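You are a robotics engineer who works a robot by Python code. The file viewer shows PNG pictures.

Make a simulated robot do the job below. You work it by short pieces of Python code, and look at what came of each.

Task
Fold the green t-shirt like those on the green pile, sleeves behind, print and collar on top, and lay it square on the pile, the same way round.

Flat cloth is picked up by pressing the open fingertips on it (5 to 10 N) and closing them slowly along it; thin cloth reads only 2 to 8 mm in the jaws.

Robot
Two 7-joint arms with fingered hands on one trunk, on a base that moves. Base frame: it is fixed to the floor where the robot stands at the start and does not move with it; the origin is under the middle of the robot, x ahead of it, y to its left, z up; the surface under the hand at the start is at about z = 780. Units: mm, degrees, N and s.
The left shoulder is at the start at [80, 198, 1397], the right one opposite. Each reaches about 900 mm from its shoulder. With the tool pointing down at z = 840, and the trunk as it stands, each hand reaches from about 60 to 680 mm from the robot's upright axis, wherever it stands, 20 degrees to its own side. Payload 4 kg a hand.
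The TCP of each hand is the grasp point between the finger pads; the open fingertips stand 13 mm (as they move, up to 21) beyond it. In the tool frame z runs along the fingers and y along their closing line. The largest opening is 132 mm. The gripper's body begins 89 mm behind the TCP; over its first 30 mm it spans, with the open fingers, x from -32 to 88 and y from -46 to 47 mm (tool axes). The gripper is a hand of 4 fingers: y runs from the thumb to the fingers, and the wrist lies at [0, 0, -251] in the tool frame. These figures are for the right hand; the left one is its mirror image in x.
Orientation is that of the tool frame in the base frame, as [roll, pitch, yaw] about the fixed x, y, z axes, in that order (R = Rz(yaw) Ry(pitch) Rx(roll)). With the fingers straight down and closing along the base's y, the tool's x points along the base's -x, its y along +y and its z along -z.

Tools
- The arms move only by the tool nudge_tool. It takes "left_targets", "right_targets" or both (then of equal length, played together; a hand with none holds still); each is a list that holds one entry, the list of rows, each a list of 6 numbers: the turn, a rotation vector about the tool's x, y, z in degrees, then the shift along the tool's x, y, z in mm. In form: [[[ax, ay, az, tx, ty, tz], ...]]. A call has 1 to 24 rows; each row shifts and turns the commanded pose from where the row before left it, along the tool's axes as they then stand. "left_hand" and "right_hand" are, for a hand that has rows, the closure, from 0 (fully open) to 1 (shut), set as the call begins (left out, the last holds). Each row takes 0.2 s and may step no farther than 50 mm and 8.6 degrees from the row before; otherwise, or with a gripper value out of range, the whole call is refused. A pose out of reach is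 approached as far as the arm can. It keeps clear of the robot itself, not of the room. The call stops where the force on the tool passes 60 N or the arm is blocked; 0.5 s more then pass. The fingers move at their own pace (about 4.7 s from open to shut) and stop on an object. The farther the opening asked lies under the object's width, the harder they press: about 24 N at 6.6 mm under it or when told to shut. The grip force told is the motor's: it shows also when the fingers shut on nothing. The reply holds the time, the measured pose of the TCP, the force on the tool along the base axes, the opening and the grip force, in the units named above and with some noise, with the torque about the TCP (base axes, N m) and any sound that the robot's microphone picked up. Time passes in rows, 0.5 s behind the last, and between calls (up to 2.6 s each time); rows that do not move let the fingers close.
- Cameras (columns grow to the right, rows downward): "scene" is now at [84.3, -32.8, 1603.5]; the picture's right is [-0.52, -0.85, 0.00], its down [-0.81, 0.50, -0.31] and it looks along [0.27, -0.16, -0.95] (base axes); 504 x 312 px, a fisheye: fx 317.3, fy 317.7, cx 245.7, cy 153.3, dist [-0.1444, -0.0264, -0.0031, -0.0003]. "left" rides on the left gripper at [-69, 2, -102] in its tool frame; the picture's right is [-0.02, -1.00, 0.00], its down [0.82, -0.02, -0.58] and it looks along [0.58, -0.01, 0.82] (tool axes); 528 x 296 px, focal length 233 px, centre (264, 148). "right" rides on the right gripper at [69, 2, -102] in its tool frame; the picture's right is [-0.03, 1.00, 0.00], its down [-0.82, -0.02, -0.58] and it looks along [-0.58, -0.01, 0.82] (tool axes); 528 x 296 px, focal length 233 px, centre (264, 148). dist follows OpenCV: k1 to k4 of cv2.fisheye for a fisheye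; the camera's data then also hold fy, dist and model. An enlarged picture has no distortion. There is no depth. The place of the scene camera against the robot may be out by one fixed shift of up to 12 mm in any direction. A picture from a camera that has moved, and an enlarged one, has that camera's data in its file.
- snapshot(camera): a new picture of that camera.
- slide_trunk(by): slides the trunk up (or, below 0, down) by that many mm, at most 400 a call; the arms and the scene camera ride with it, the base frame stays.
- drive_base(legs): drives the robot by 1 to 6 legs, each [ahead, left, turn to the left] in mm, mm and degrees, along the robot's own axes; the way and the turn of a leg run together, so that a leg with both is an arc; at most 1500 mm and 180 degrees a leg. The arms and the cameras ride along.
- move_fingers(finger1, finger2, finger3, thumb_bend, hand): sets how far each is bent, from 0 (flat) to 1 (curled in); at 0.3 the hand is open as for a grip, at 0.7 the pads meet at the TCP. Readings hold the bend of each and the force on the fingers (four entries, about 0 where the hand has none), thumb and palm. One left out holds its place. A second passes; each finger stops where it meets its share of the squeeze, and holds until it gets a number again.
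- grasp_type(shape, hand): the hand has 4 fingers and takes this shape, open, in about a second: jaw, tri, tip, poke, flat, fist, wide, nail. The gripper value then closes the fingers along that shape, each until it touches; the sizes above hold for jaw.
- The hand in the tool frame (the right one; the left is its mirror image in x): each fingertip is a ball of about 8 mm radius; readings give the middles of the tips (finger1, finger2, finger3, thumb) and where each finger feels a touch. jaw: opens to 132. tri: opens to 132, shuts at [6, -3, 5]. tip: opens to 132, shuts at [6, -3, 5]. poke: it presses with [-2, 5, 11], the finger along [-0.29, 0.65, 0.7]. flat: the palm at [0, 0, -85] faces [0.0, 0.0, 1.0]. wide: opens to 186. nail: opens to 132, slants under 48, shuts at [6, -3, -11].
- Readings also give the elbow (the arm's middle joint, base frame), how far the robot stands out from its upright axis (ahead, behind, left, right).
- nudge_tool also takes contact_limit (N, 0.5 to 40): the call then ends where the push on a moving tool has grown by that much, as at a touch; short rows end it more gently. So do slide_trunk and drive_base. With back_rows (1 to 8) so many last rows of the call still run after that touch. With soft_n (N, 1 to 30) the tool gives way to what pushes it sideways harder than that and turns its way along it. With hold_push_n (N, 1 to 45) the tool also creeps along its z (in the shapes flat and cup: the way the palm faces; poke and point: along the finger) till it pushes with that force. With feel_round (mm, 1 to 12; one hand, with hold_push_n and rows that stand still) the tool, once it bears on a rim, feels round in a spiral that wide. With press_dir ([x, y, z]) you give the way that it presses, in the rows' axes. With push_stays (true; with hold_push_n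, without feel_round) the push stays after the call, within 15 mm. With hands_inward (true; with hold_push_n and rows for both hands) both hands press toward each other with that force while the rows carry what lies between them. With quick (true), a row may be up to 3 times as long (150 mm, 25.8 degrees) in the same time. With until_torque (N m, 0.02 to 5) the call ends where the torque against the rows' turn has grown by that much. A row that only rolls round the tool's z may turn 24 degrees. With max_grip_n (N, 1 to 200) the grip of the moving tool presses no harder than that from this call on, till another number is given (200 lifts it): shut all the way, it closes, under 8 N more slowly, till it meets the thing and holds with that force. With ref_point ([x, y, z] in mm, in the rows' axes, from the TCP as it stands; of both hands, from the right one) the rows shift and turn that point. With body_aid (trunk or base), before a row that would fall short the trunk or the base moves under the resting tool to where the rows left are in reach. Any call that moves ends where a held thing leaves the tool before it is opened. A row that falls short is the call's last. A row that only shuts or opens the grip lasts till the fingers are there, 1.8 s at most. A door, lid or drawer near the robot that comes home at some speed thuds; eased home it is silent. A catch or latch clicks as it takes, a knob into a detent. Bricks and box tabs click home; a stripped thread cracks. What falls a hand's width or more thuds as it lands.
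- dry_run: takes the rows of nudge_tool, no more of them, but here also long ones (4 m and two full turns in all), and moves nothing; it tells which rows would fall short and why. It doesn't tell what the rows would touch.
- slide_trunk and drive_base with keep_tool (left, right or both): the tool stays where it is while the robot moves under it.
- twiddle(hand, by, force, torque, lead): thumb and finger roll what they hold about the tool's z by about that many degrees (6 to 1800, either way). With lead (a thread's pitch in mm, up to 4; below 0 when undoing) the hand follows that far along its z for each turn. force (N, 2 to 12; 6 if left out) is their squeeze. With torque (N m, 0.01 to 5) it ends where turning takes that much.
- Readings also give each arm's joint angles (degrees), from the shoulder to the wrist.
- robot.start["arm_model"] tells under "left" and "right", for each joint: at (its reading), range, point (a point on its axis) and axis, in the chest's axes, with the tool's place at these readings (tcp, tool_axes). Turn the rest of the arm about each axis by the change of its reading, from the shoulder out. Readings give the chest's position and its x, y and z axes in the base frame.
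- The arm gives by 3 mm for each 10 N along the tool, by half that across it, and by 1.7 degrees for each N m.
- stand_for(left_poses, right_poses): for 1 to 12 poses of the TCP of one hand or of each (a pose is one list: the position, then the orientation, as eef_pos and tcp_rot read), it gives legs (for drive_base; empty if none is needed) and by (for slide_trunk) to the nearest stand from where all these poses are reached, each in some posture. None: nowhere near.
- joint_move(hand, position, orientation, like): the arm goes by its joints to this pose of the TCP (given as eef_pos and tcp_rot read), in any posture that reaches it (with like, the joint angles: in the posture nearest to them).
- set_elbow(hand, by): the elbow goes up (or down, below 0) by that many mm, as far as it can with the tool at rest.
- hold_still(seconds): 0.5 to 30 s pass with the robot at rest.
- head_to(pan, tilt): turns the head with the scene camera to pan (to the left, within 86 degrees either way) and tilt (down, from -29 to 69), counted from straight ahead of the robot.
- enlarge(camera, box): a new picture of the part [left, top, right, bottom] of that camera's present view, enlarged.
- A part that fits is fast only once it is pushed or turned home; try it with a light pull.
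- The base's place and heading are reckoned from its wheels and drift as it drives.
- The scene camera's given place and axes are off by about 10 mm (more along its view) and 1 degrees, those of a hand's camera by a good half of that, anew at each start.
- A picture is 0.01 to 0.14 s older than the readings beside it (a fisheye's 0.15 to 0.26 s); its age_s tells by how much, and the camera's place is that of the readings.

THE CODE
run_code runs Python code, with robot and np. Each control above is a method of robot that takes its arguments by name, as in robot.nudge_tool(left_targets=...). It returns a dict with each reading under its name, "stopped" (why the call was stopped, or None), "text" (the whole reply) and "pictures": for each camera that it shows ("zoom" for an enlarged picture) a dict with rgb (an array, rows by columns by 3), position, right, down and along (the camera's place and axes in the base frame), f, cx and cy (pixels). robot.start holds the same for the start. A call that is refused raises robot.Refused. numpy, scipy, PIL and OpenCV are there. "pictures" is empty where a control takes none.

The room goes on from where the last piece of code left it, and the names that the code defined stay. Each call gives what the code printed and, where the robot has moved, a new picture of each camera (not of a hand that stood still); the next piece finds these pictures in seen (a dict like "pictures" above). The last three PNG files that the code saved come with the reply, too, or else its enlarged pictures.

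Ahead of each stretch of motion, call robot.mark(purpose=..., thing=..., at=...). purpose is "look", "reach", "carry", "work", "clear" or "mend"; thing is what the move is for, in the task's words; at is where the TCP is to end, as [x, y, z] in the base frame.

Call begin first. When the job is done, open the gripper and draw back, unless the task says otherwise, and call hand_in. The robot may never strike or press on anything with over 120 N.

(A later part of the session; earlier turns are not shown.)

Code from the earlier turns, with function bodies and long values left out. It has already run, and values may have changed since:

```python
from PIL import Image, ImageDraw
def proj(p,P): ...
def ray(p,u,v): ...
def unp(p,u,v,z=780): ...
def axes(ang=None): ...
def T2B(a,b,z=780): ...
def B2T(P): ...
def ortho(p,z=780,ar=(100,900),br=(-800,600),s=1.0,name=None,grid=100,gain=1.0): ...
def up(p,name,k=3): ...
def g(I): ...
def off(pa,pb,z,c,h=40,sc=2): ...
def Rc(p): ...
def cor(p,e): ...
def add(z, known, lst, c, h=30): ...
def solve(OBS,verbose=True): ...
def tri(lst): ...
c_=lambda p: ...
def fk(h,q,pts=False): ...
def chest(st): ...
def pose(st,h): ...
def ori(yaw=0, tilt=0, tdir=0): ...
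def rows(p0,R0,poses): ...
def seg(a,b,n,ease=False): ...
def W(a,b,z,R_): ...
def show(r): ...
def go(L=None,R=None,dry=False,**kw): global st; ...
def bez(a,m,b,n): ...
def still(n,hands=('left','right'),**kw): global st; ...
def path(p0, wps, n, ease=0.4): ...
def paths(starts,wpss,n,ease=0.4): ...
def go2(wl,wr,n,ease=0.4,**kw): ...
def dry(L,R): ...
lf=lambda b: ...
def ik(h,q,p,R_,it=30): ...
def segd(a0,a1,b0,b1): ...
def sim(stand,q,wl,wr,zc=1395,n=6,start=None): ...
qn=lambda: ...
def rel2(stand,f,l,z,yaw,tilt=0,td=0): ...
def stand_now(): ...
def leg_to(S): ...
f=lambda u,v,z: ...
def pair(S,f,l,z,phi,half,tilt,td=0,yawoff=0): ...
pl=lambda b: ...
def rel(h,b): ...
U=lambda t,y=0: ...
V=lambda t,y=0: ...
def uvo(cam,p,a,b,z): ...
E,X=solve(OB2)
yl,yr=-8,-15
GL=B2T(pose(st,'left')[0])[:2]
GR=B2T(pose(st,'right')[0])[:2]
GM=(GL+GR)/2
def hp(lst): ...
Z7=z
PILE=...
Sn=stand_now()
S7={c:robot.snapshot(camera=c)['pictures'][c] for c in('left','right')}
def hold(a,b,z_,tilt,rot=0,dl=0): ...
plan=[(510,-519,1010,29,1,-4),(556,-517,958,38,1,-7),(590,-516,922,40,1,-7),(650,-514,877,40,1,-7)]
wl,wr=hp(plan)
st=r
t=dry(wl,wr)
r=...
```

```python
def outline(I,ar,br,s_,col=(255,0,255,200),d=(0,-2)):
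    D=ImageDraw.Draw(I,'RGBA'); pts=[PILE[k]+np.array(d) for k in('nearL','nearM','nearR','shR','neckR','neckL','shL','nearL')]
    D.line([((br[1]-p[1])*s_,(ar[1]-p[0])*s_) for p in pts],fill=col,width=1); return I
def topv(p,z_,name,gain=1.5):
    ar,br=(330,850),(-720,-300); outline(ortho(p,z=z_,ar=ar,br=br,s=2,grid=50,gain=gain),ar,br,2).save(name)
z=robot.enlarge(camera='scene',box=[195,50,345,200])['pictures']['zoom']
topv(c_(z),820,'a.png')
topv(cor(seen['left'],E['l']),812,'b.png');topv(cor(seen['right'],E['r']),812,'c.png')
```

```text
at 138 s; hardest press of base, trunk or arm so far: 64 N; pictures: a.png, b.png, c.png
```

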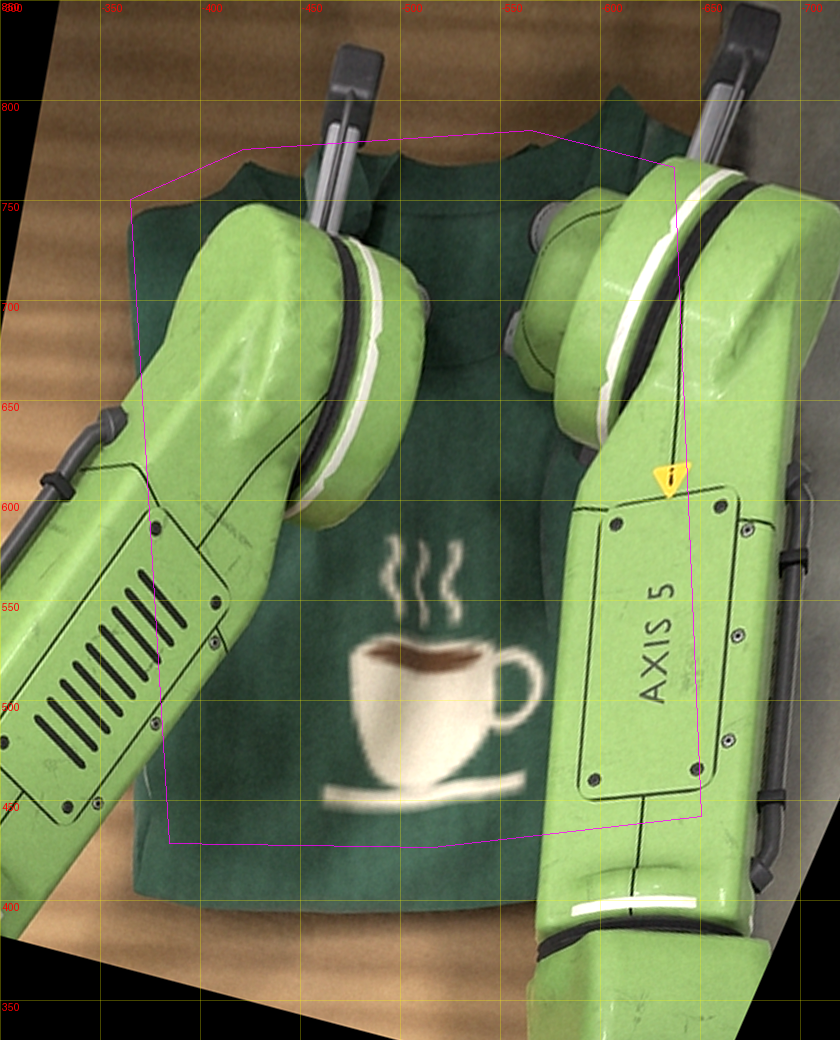

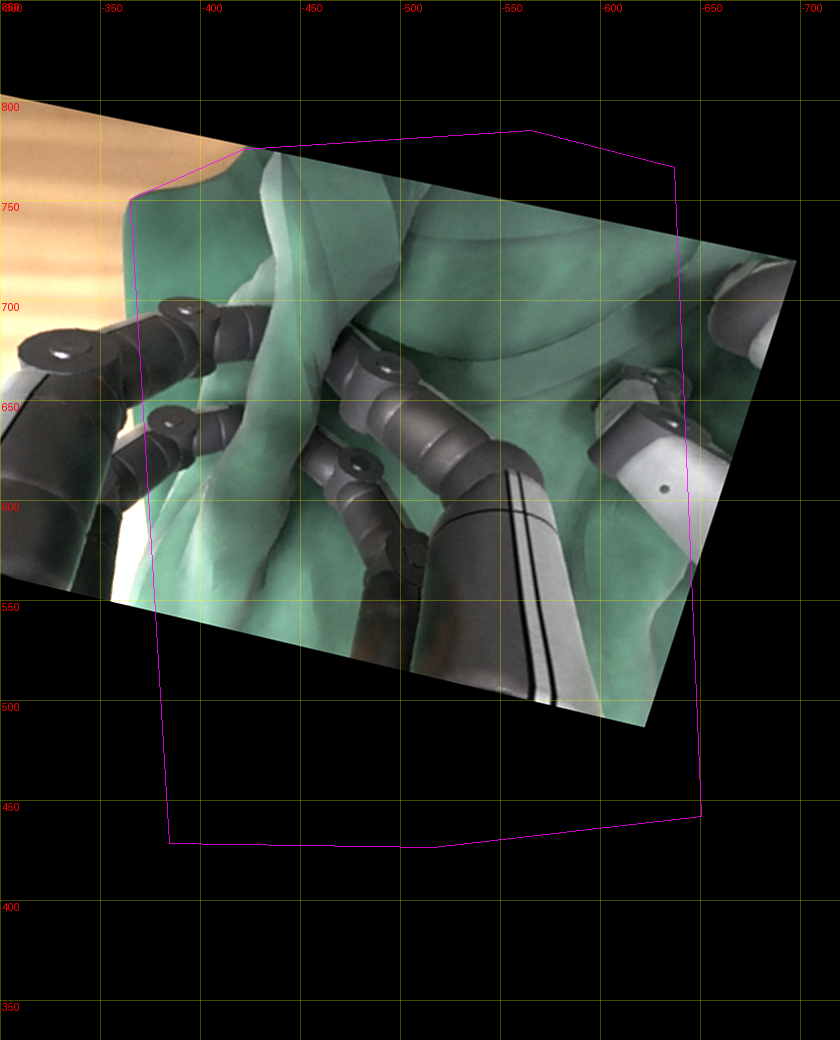

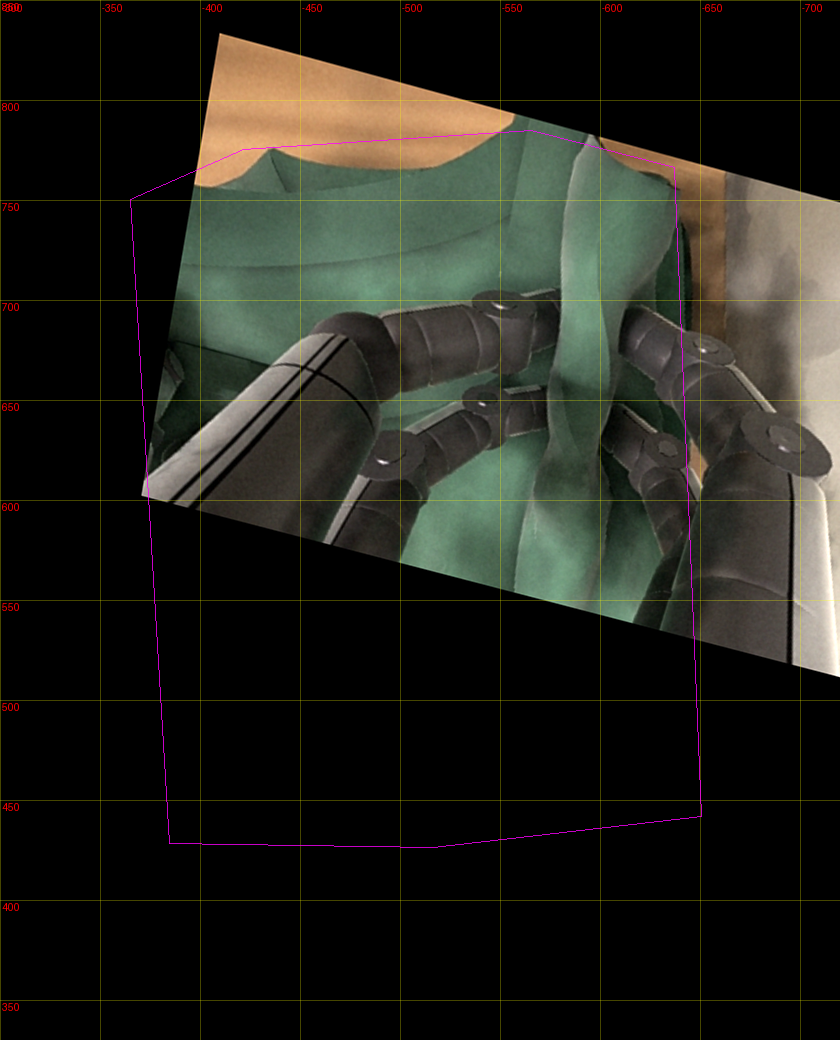

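```python
robot.mark(purpose='carry',thing='folded green t-shirt',at=T2B(688,-444,840).round().tolist())
r=go2(*hp([(680,-514,862,40,1,-6),(696,-514,850,40,1,-5)]),6,ease=0.7)
if not r['stopped']:
    r=go2(*hp([(696,-514,832,40,1,-5)]),6,ease=0,contact_limit=6)
z=robot.enlarge(camera='scene',box=[195,50,345,200])['pictures']['zoom']
topv(c_(z),825,'a.png')
```

```text
t 139.9 stopped None
left [ 686.9 -444.5  852.7] [-179.7, 39.9, 143.6] F [-7.6, -2.2, 1.3] w 12.6 g 23.4 ff [0.0, 0.1, 0.0, 0.1, 0.0, 0.0] q [-20.1, 17.2, 17.5, 56.1, 145.0, 63.7, -78.5]
right [ 703.5 -583.4  853.7] [179.9, -40.0, -38.3] F [-2.7, 2.9, 4.9] w 9.0 g 24.0 ff [0.0, 0.1, 0.0, 0.0, 0.0, 0.0] q [-11.7, 24.0, 20.9, 40.2, 156.2, 53.6, -89.4]
["left joints allow a turn about the tool's z of: [100.0, -250.0]", "right joints allow a turn about the tool's z of: [260.0, -80.0]", 'hardest press of base, trunk or arm so far: 64 N', 'stops so far: 2']
chest [   8. -304. 1356.] [-121.0, -279.7, -39.6]
t 141.6 stopped stopped in row 4 (right hand): the force on the tool changed by as much as was asked; the commanded pose now lies on the row's line, as far along as the tool got
left [ 688.9 -445.5  850.3] [-179.8, 40.2, 143.7] F [-6.6, -0.8, 2.4] w 12.9 g 23.6 ff [0.1, 0.0, 0.0, 0.0, 0.1, 0.0] q [-20.3, 17.9, 16.9, 55.2, 144.6, 62.8, -77.4]
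right [ 704.8 -583.7  851.7] [179.8, -39.9, -38.3] F [-0.7, 3.2, 4.8] w 9.3 g 23.7 ff [0.1, 0.1, 0.0, 0.0, 0.1, 0.0] q [-11.7, 24.7, 20.3, 39.6, 156.3, 53.1, -89.2]
["left joints allow a turn about the tool's z of: [100.0, -250.0]", "right joints allow a turn about the tool's z of: [260.0, -80.0]", 'hardest press of base, trunk or arm so far: 64 N', 'stops so far: 2', "stopped in row 4 (right hand): the force on the tool changed by as much as was asked; the commanded pose now lies on the row's line, as far along as the tool got"]
chest [   8. -304. 1356.] [-120.9, -279.7, -39.6]
at 142 s; hardest press of base, trunk or arm so far: 64 N; pictures: scene, right, left, a.png
```

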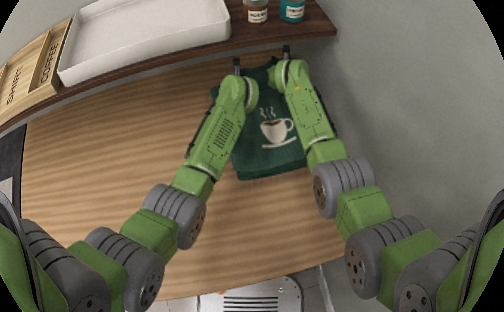

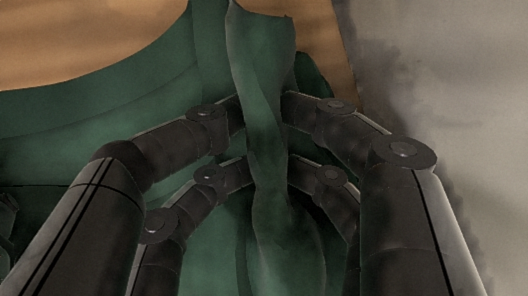

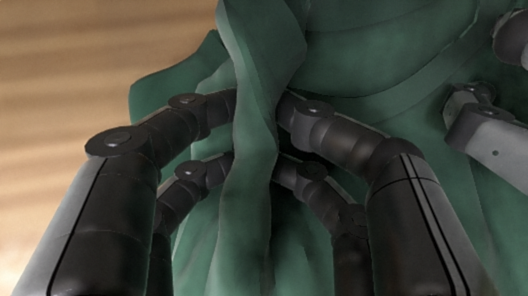

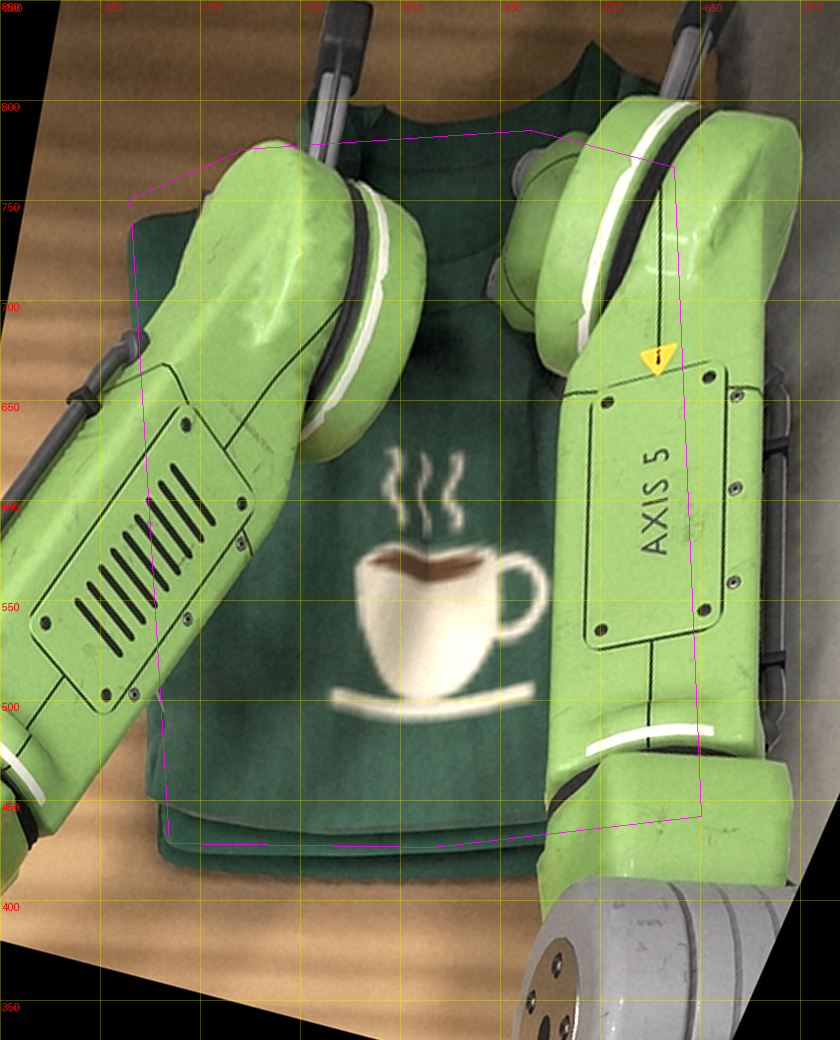

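```python
robot.mark(purpose='work',thing='folded green t-shirt',at=T2B(693,-422,850).round().tolist())
pl_,pr_=pose(st,'left'),pose(st,'right')
L=seg(pl_,(pl_[0]+T2B(3,23,0),U(40,yl+1-2)),8); L+=[L[-1]]*2
Rr=seg(pr_,(pr_[0]+T2B(-4.5,-18.5,0),pr_[1]),7); Rr+=[Rr[-1]]*3
r=go(L,Rr,left_hand=0.555,right_hand=0.645)
print(r['left_fingertips'],r['right_fingertips'])
z=robot.enlarge(camera='scene',box=[195,50,345,200])['pictures']['zoom']
topv(c_(z),825,'a.png')
def br(p,name,k=2,gn=1.7):
    Image.fromarray(np.clip(p['rgb']*gn,0,255).astype(np.uint8)).resize((p['rgb'].shape[1]*k,p['rgb'].shape[0]*k),Image.BICUBIC).save(name)
br(r['pictures']['left'],'b.png');br(r['pictures']['right'],'c.png')
```

```text
t 144.6 stopped None
left [ 691.4 -422.   848.7] [179.6, 40.0, 145.7] F [-4.3, -4.3, 2.2] w 59.1 g 0.0 ff [0.0, 0.0, 0.1, 0.0, 0.1, 0.0] q [-18.7, 15.6, 18.0, 57.2, 143.5, 64.3, -77.4]
right [ 699.5 -603.   849. ] [180.0, -40.2, -38.3] F [-0.5, 2.8, 1.4] w 26.7 g 1.9 ff [0.0, 0.0, 0.0, 0.1, 0.0, 0.0] q [-9.5, 22.9, 21.1, 40.9, 158.5, 52.6, -92.3]
["left joints allow a turn about the tool's z of: [100.0, -250.0]", "right joints allow a turn about the tool's z of: [260.0, -80.0]", 'hardest press of base, trunk or arm so far: 64 N', 'stops so far: 2']
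chest [  10. -305. 1356.] [-120.9, -279.7, -39.6]
[[-17.6, 37.9, 5.5], [18.5, 36.9, 6.5], [18.0, -38.3, 5.9], [-19.0, -36.8, 5.4]] [[18.2, 14.6, 3.2], [-18.4, 17.2, 3.1], [-18.0, -22.8, 4.0], [18.4, -16.4, 3.5]]
Traceback (most recent call last):
  File "code59", line 11, in <module>
    br(r['pictures']['left'],'b.png');br(r['pictures']['right'],'c.png')
       ~~~~~~~~~~~~~^^^^^^^^
KeyError: 'left'
at 145 s; hardest press of base, trunk or arm so far: 64 N; pictures: scene, right, left, a.png
```

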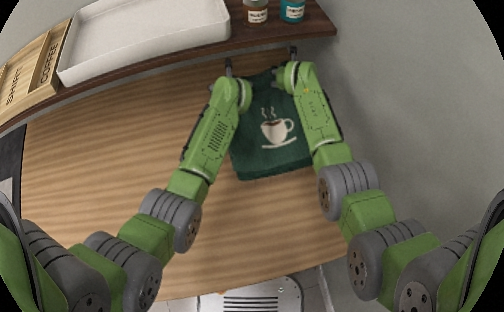

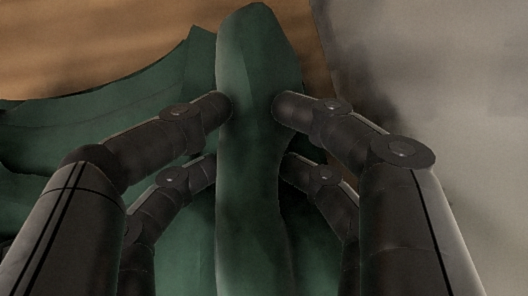

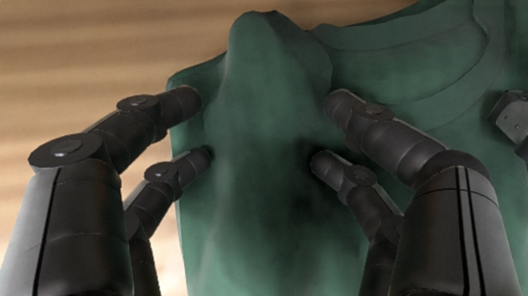

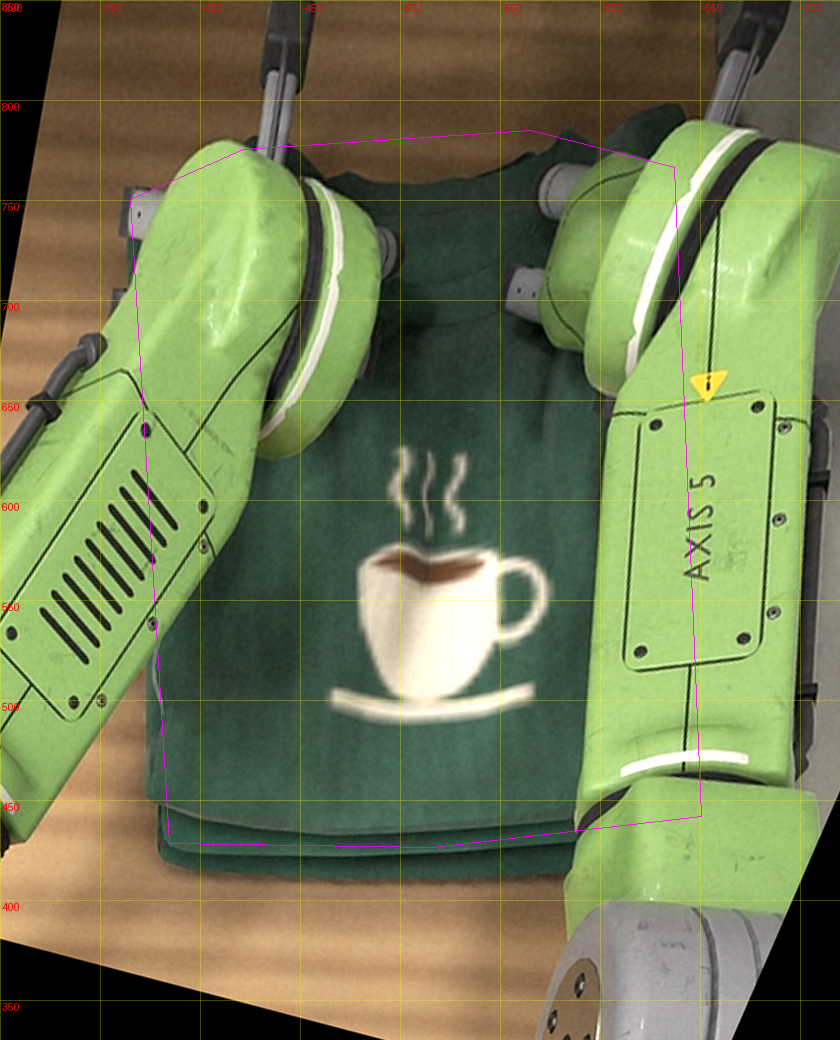

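```python
rr=robot.snapshot(camera='right'); print(rr['text'][:1500])
br(rr['pictures']['right'],'c.png',3); br(robot.snapshot(camera='left')['pictures']['left'],'b.png',3,1.4)
print(st['right_bend'],st['left_bend'])
```

```text
taken
[0.67, 0.65, 0.62, 0.63] [0.52, 0.52, 0.52, 0.52]
at 146 s; hardest press of base, trunk or arm so far: 64 N; pictures: c.png, b.png
```

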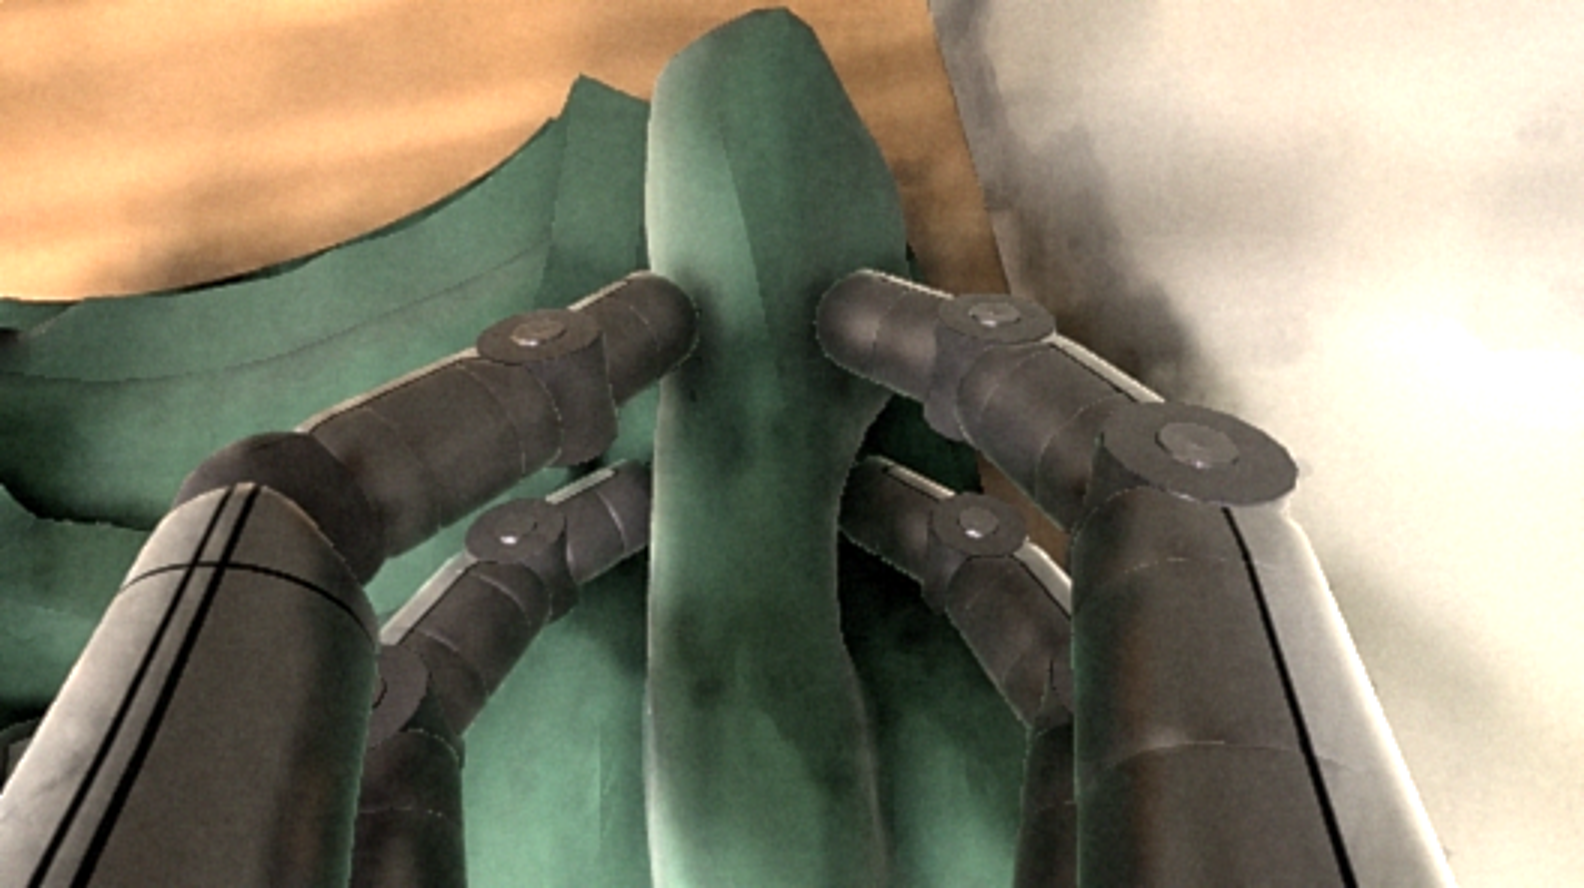

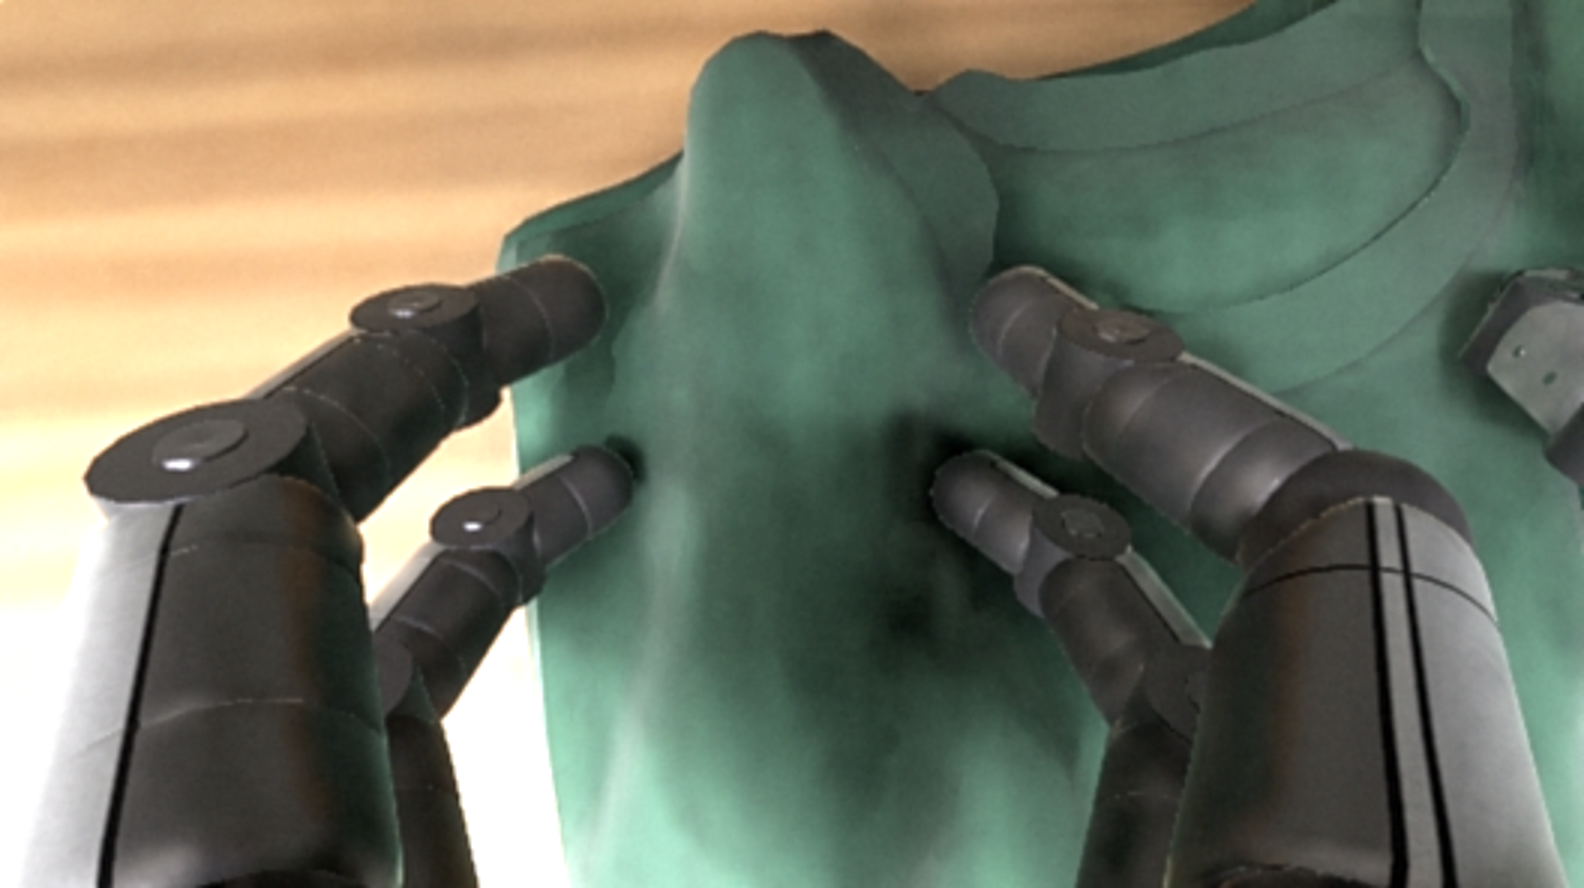

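```python
robot.mark(purpose='work',thing='folded green t-shirt',at=T2B(698,-607,848).round().tolist())
pr_=pose(st,'right')
Rr=seg(pr_,(pr_[0]+T2B(-1,-4,-1.5),pr_[1]),6); Rr+=[Rr[-1]]*3
r=go(None,Rr,right_hand=0.5)
print(r['right_fingertips'])
br(robot.snapshot(camera='right')['pictures']['right'],'c.png',3)
```

```text
t 148.6 stopped None
left [ 691.4 -421.3  848.5] [179.5, 40.0, 145.7] F [-3.4, -2.9, 2.1] w 59.1 g 0.1 ff [0.1, 0.0, 0.1, 0.1, 0.0, 0.0] q [-18.7, 15.6, 18.0, 57.2, 143.4, 64.3, -77.4]
right [ 698.8 -606.3  847.4] [-179.8, -40.2, -38.5] F [1.3, 0.9, 3.0] w 66.0 g 0.0 ff [0.0, 0.1, 0.1, 0.0, 0.0, 0.0] q [-9.0, 22.9, 20.9, 40.8, 159.2, 52.2, -92.7]
["right joints allow a turn about the tool's z of: [260.0, -80.0]", 'hardest press of base, trunk or arm so far: 64 N', 'stops so far: 2']
chest [  10. -304. 1356.] [-120.9, -279.7, -39.6]
[[18.4, 41.0, 6.0], [-17.4, 41.2, 5.6], [-18.8, -41.3, 5.0], [17.5, -41.3, 6.1]]
at 149 s; hardest press of base, trunk or arm so far: 64 N; pictures: scene, right, c.png
```

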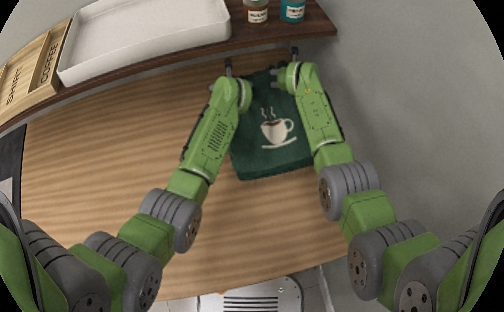

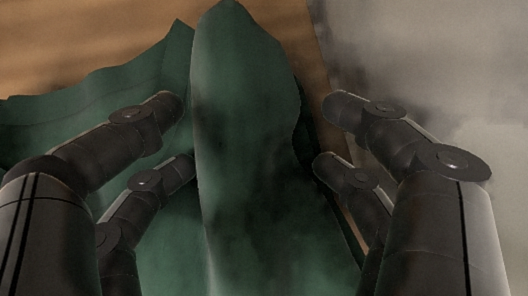

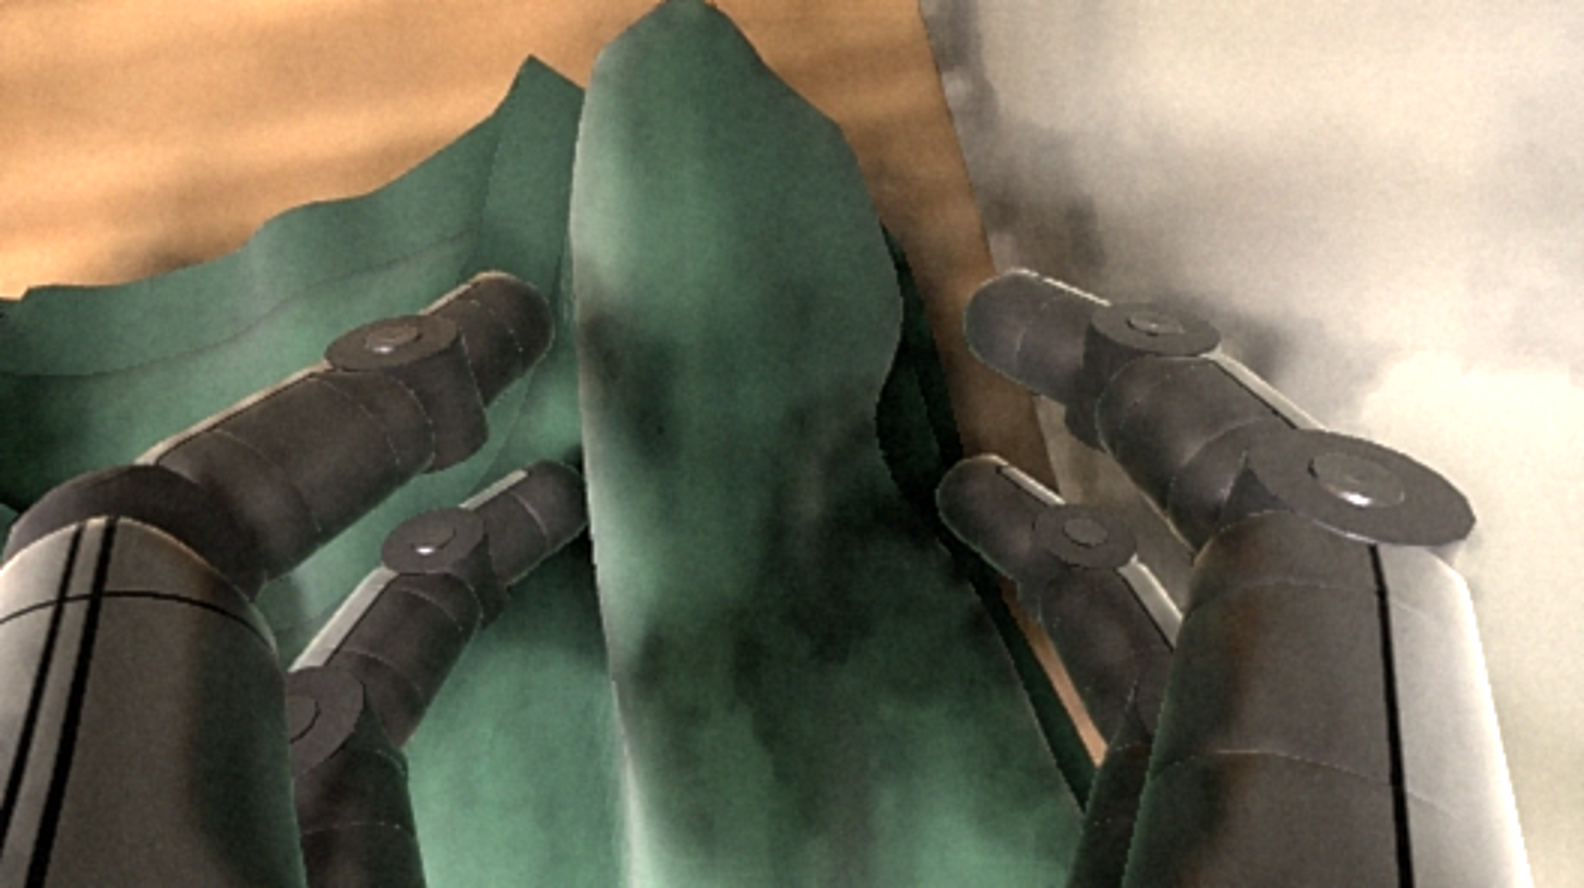

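```python
robot.mark(purpose='clear',thing='folded green t-shirt',at=T2B(660,-420,895).round().tolist())
pl_,pr_=pose(st,'left'),pose(st,'right')
wl=[(pl_[0]+T2B(-8,0,18),pl_[1]),(pl_[0]+T2B(-32,2,46),pl_[1])]
wr=[(pr_[0]+T2B(-8,1,18),pr_[1]),(pr_[0]+T2B(-32,7,46),pr_[1])]
r=go2(wl,wr,6,ease=0.6)
S8={c:robot.snapshot(camera=c)['pictures'][c] for c in('left','right')}
br(S8['right'],'c.png',3); br(S8['left'],'b.png',3,1.4)
z=robot.enlarge(camera='scene',box=[195,50,345,200])['pictures']['zoom']; Z8=z
topv(c_(z),835,'a.png')
```

```text
t 151.0 stopped None
left [ 659.3 -419.2  894.8] [179.4, 40.0, 145.5] F [-3.9, -0.4, -1.9] w 58.8 g 0.0 ff [0.0, 0.0, 0.1, 0.0, 0.1, 0.0] q [-20.8, 6.3, 26.3, 68.1, 139.7, 76.7, -83.1]
right [ 665.5 -599.5  894. ] [179.9, -40.2, -38.3] F [-0.4, 1.2, -1.2] w 65.7 g 0.0 ff [0.1, 0.1, 0.0, 0.0, 0.0, 0.0] q [-9.5, 9.3, 33.1, 53.8, 155.5, 66.0, -98.1]
["left joints allow a turn about the tool's z of: [90.0, -250.0]", "right joints allow a turn about the tool's z of: [270.0, -70.0]", 'hardest press of base, trunk or arm so far: 64 N', 'stops so far: 2']
chest [  10. -305. 1356.] [-120.9, -279.7, -39.6]
at 151 s; hardest press of base, trunk or arm so far: 64 N; pictures: scene, right, left, c.png, b.png, a.png
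```

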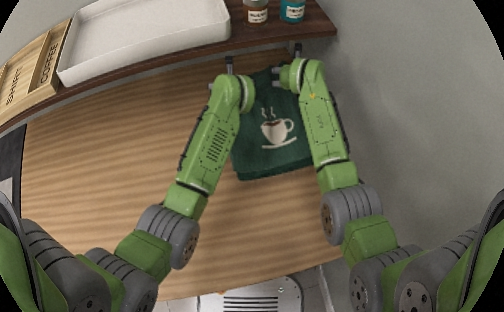

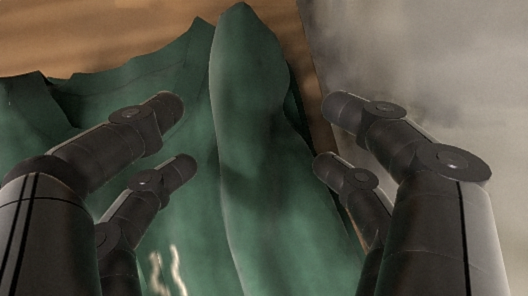

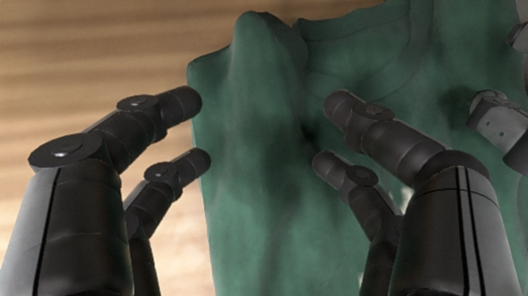

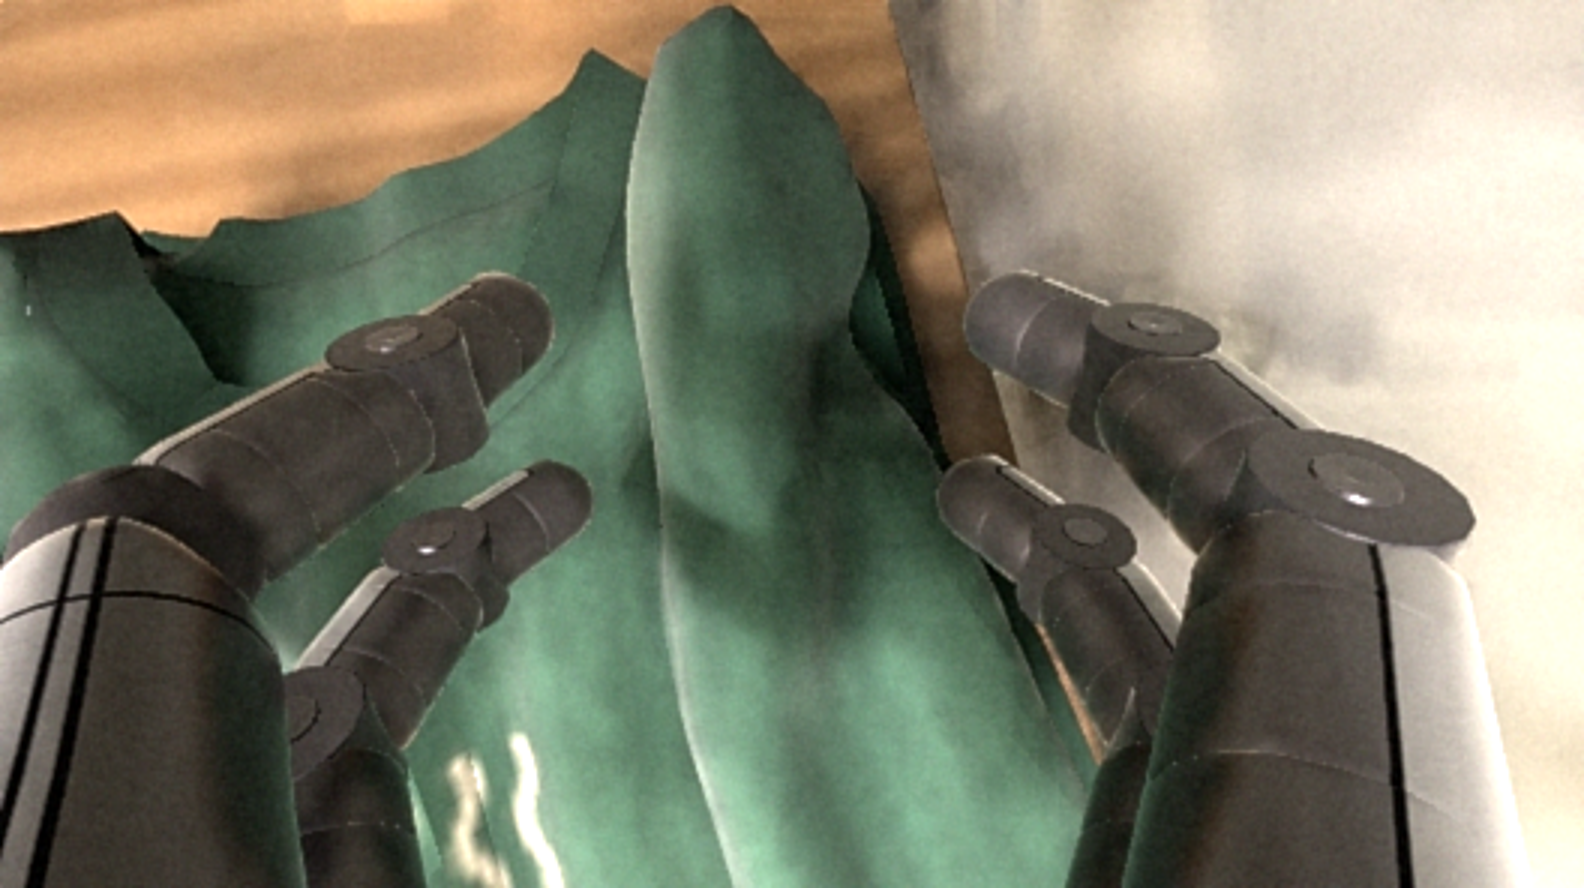

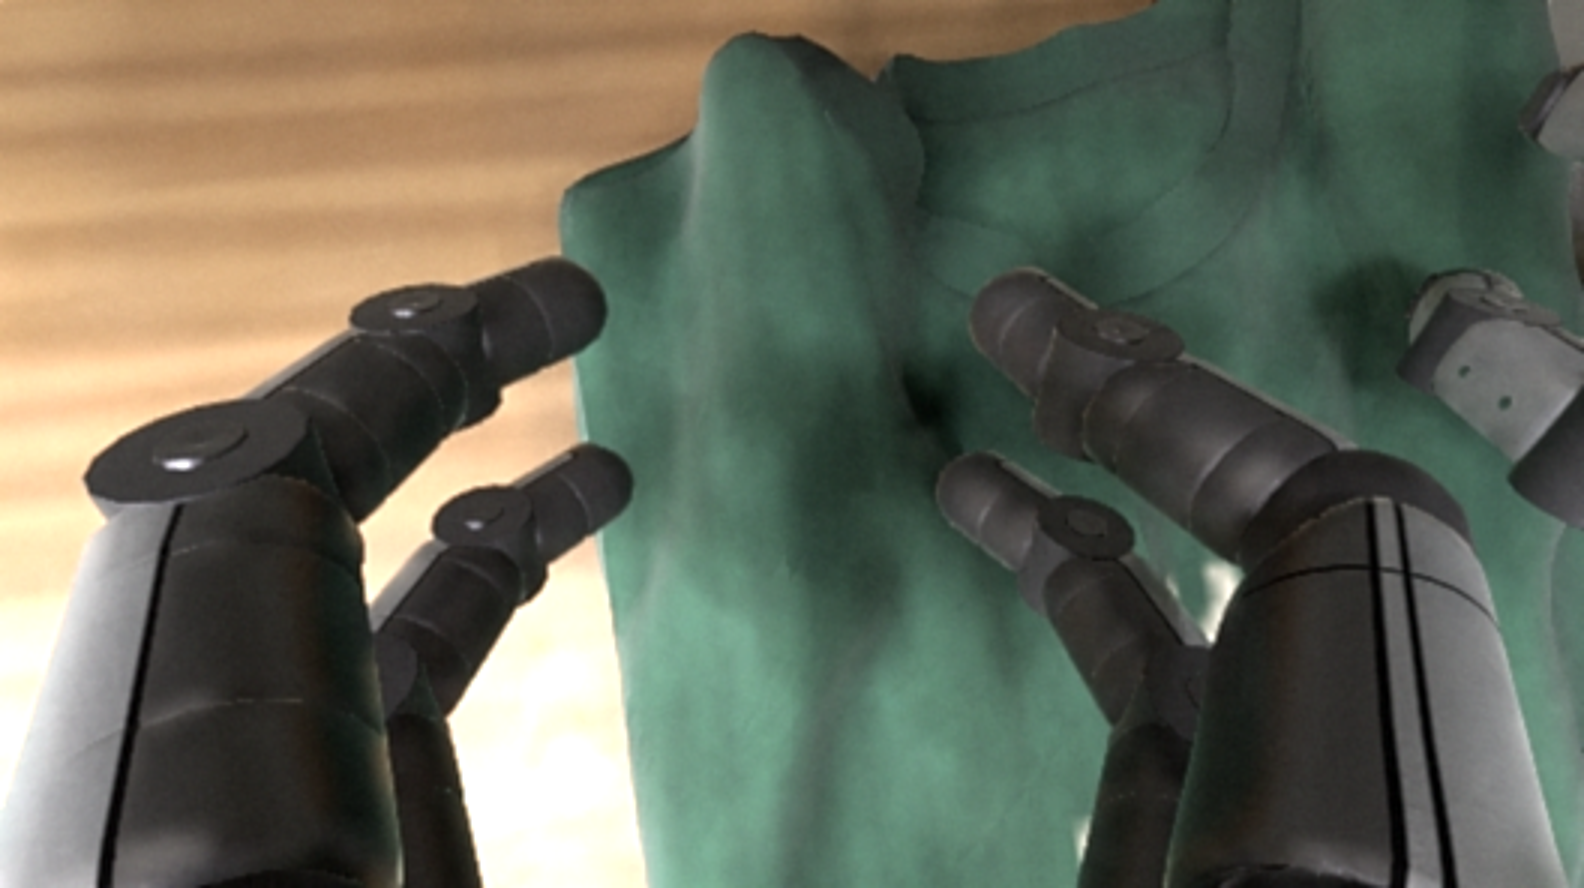

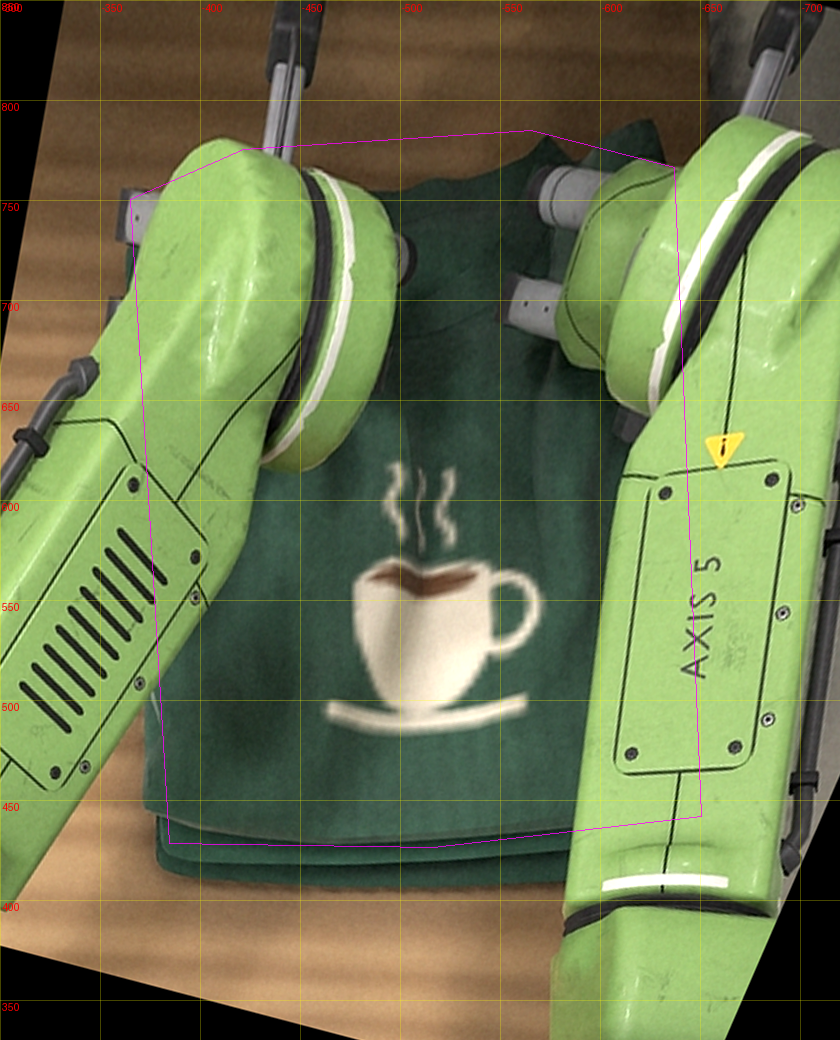

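```python
sp=c_(Z8); rp=cor(S8['right'],E['r']); lp=cor(S8['left'],E['l'])
so=lambda a,b:(sp,*proj(sp,T2B(a,b,835)))
for k,l in {'R hump tip':[so(790,-620),(rp,728/3,6/3)],'R neck':[so(782,-573),(rp,592/3,48/3)],'steamR':[so(616,-524),(rp,519/3,737/3)],'front neck':[(lp,1050/3,305/3),so(680,-515)],'L neck':[(rp,117/3,213/3),(lp,915/3,135/3)],'backneck L':[(rp,222/3,220/3),(lp,897/3,55/3)],'backneck mid':[(rp,393/3,176/3),(lp,1065/3,28/3)]}.items():
    P,e=tri(l);print(k,B2T(P).round(),e)
topv(lp,840,'b.png',1.4);topv(rp,840,'c.png',1.7)
```

```text
R hump tip [ 779. -616.  845.] [2.0, 2.0]
R neck [ 794. -578.  820.] [1.0, 1.0]
steamR [ 614. -524.  837.] [0.4, 0.4]
front neck [ 698. -515.  805.] [7.6, 7.6]
L neck [ 745. -466.  849.] [11.8, 11.8]
backneck L [ 768. -468.  824.] [1.1, 1.1]
backneck mid [ 768. -517.  826.] [1.5, 1.5]
at 151 s; hardest press of base, trunk or arm so far: 64 N; pictures: b.png, c.png
```

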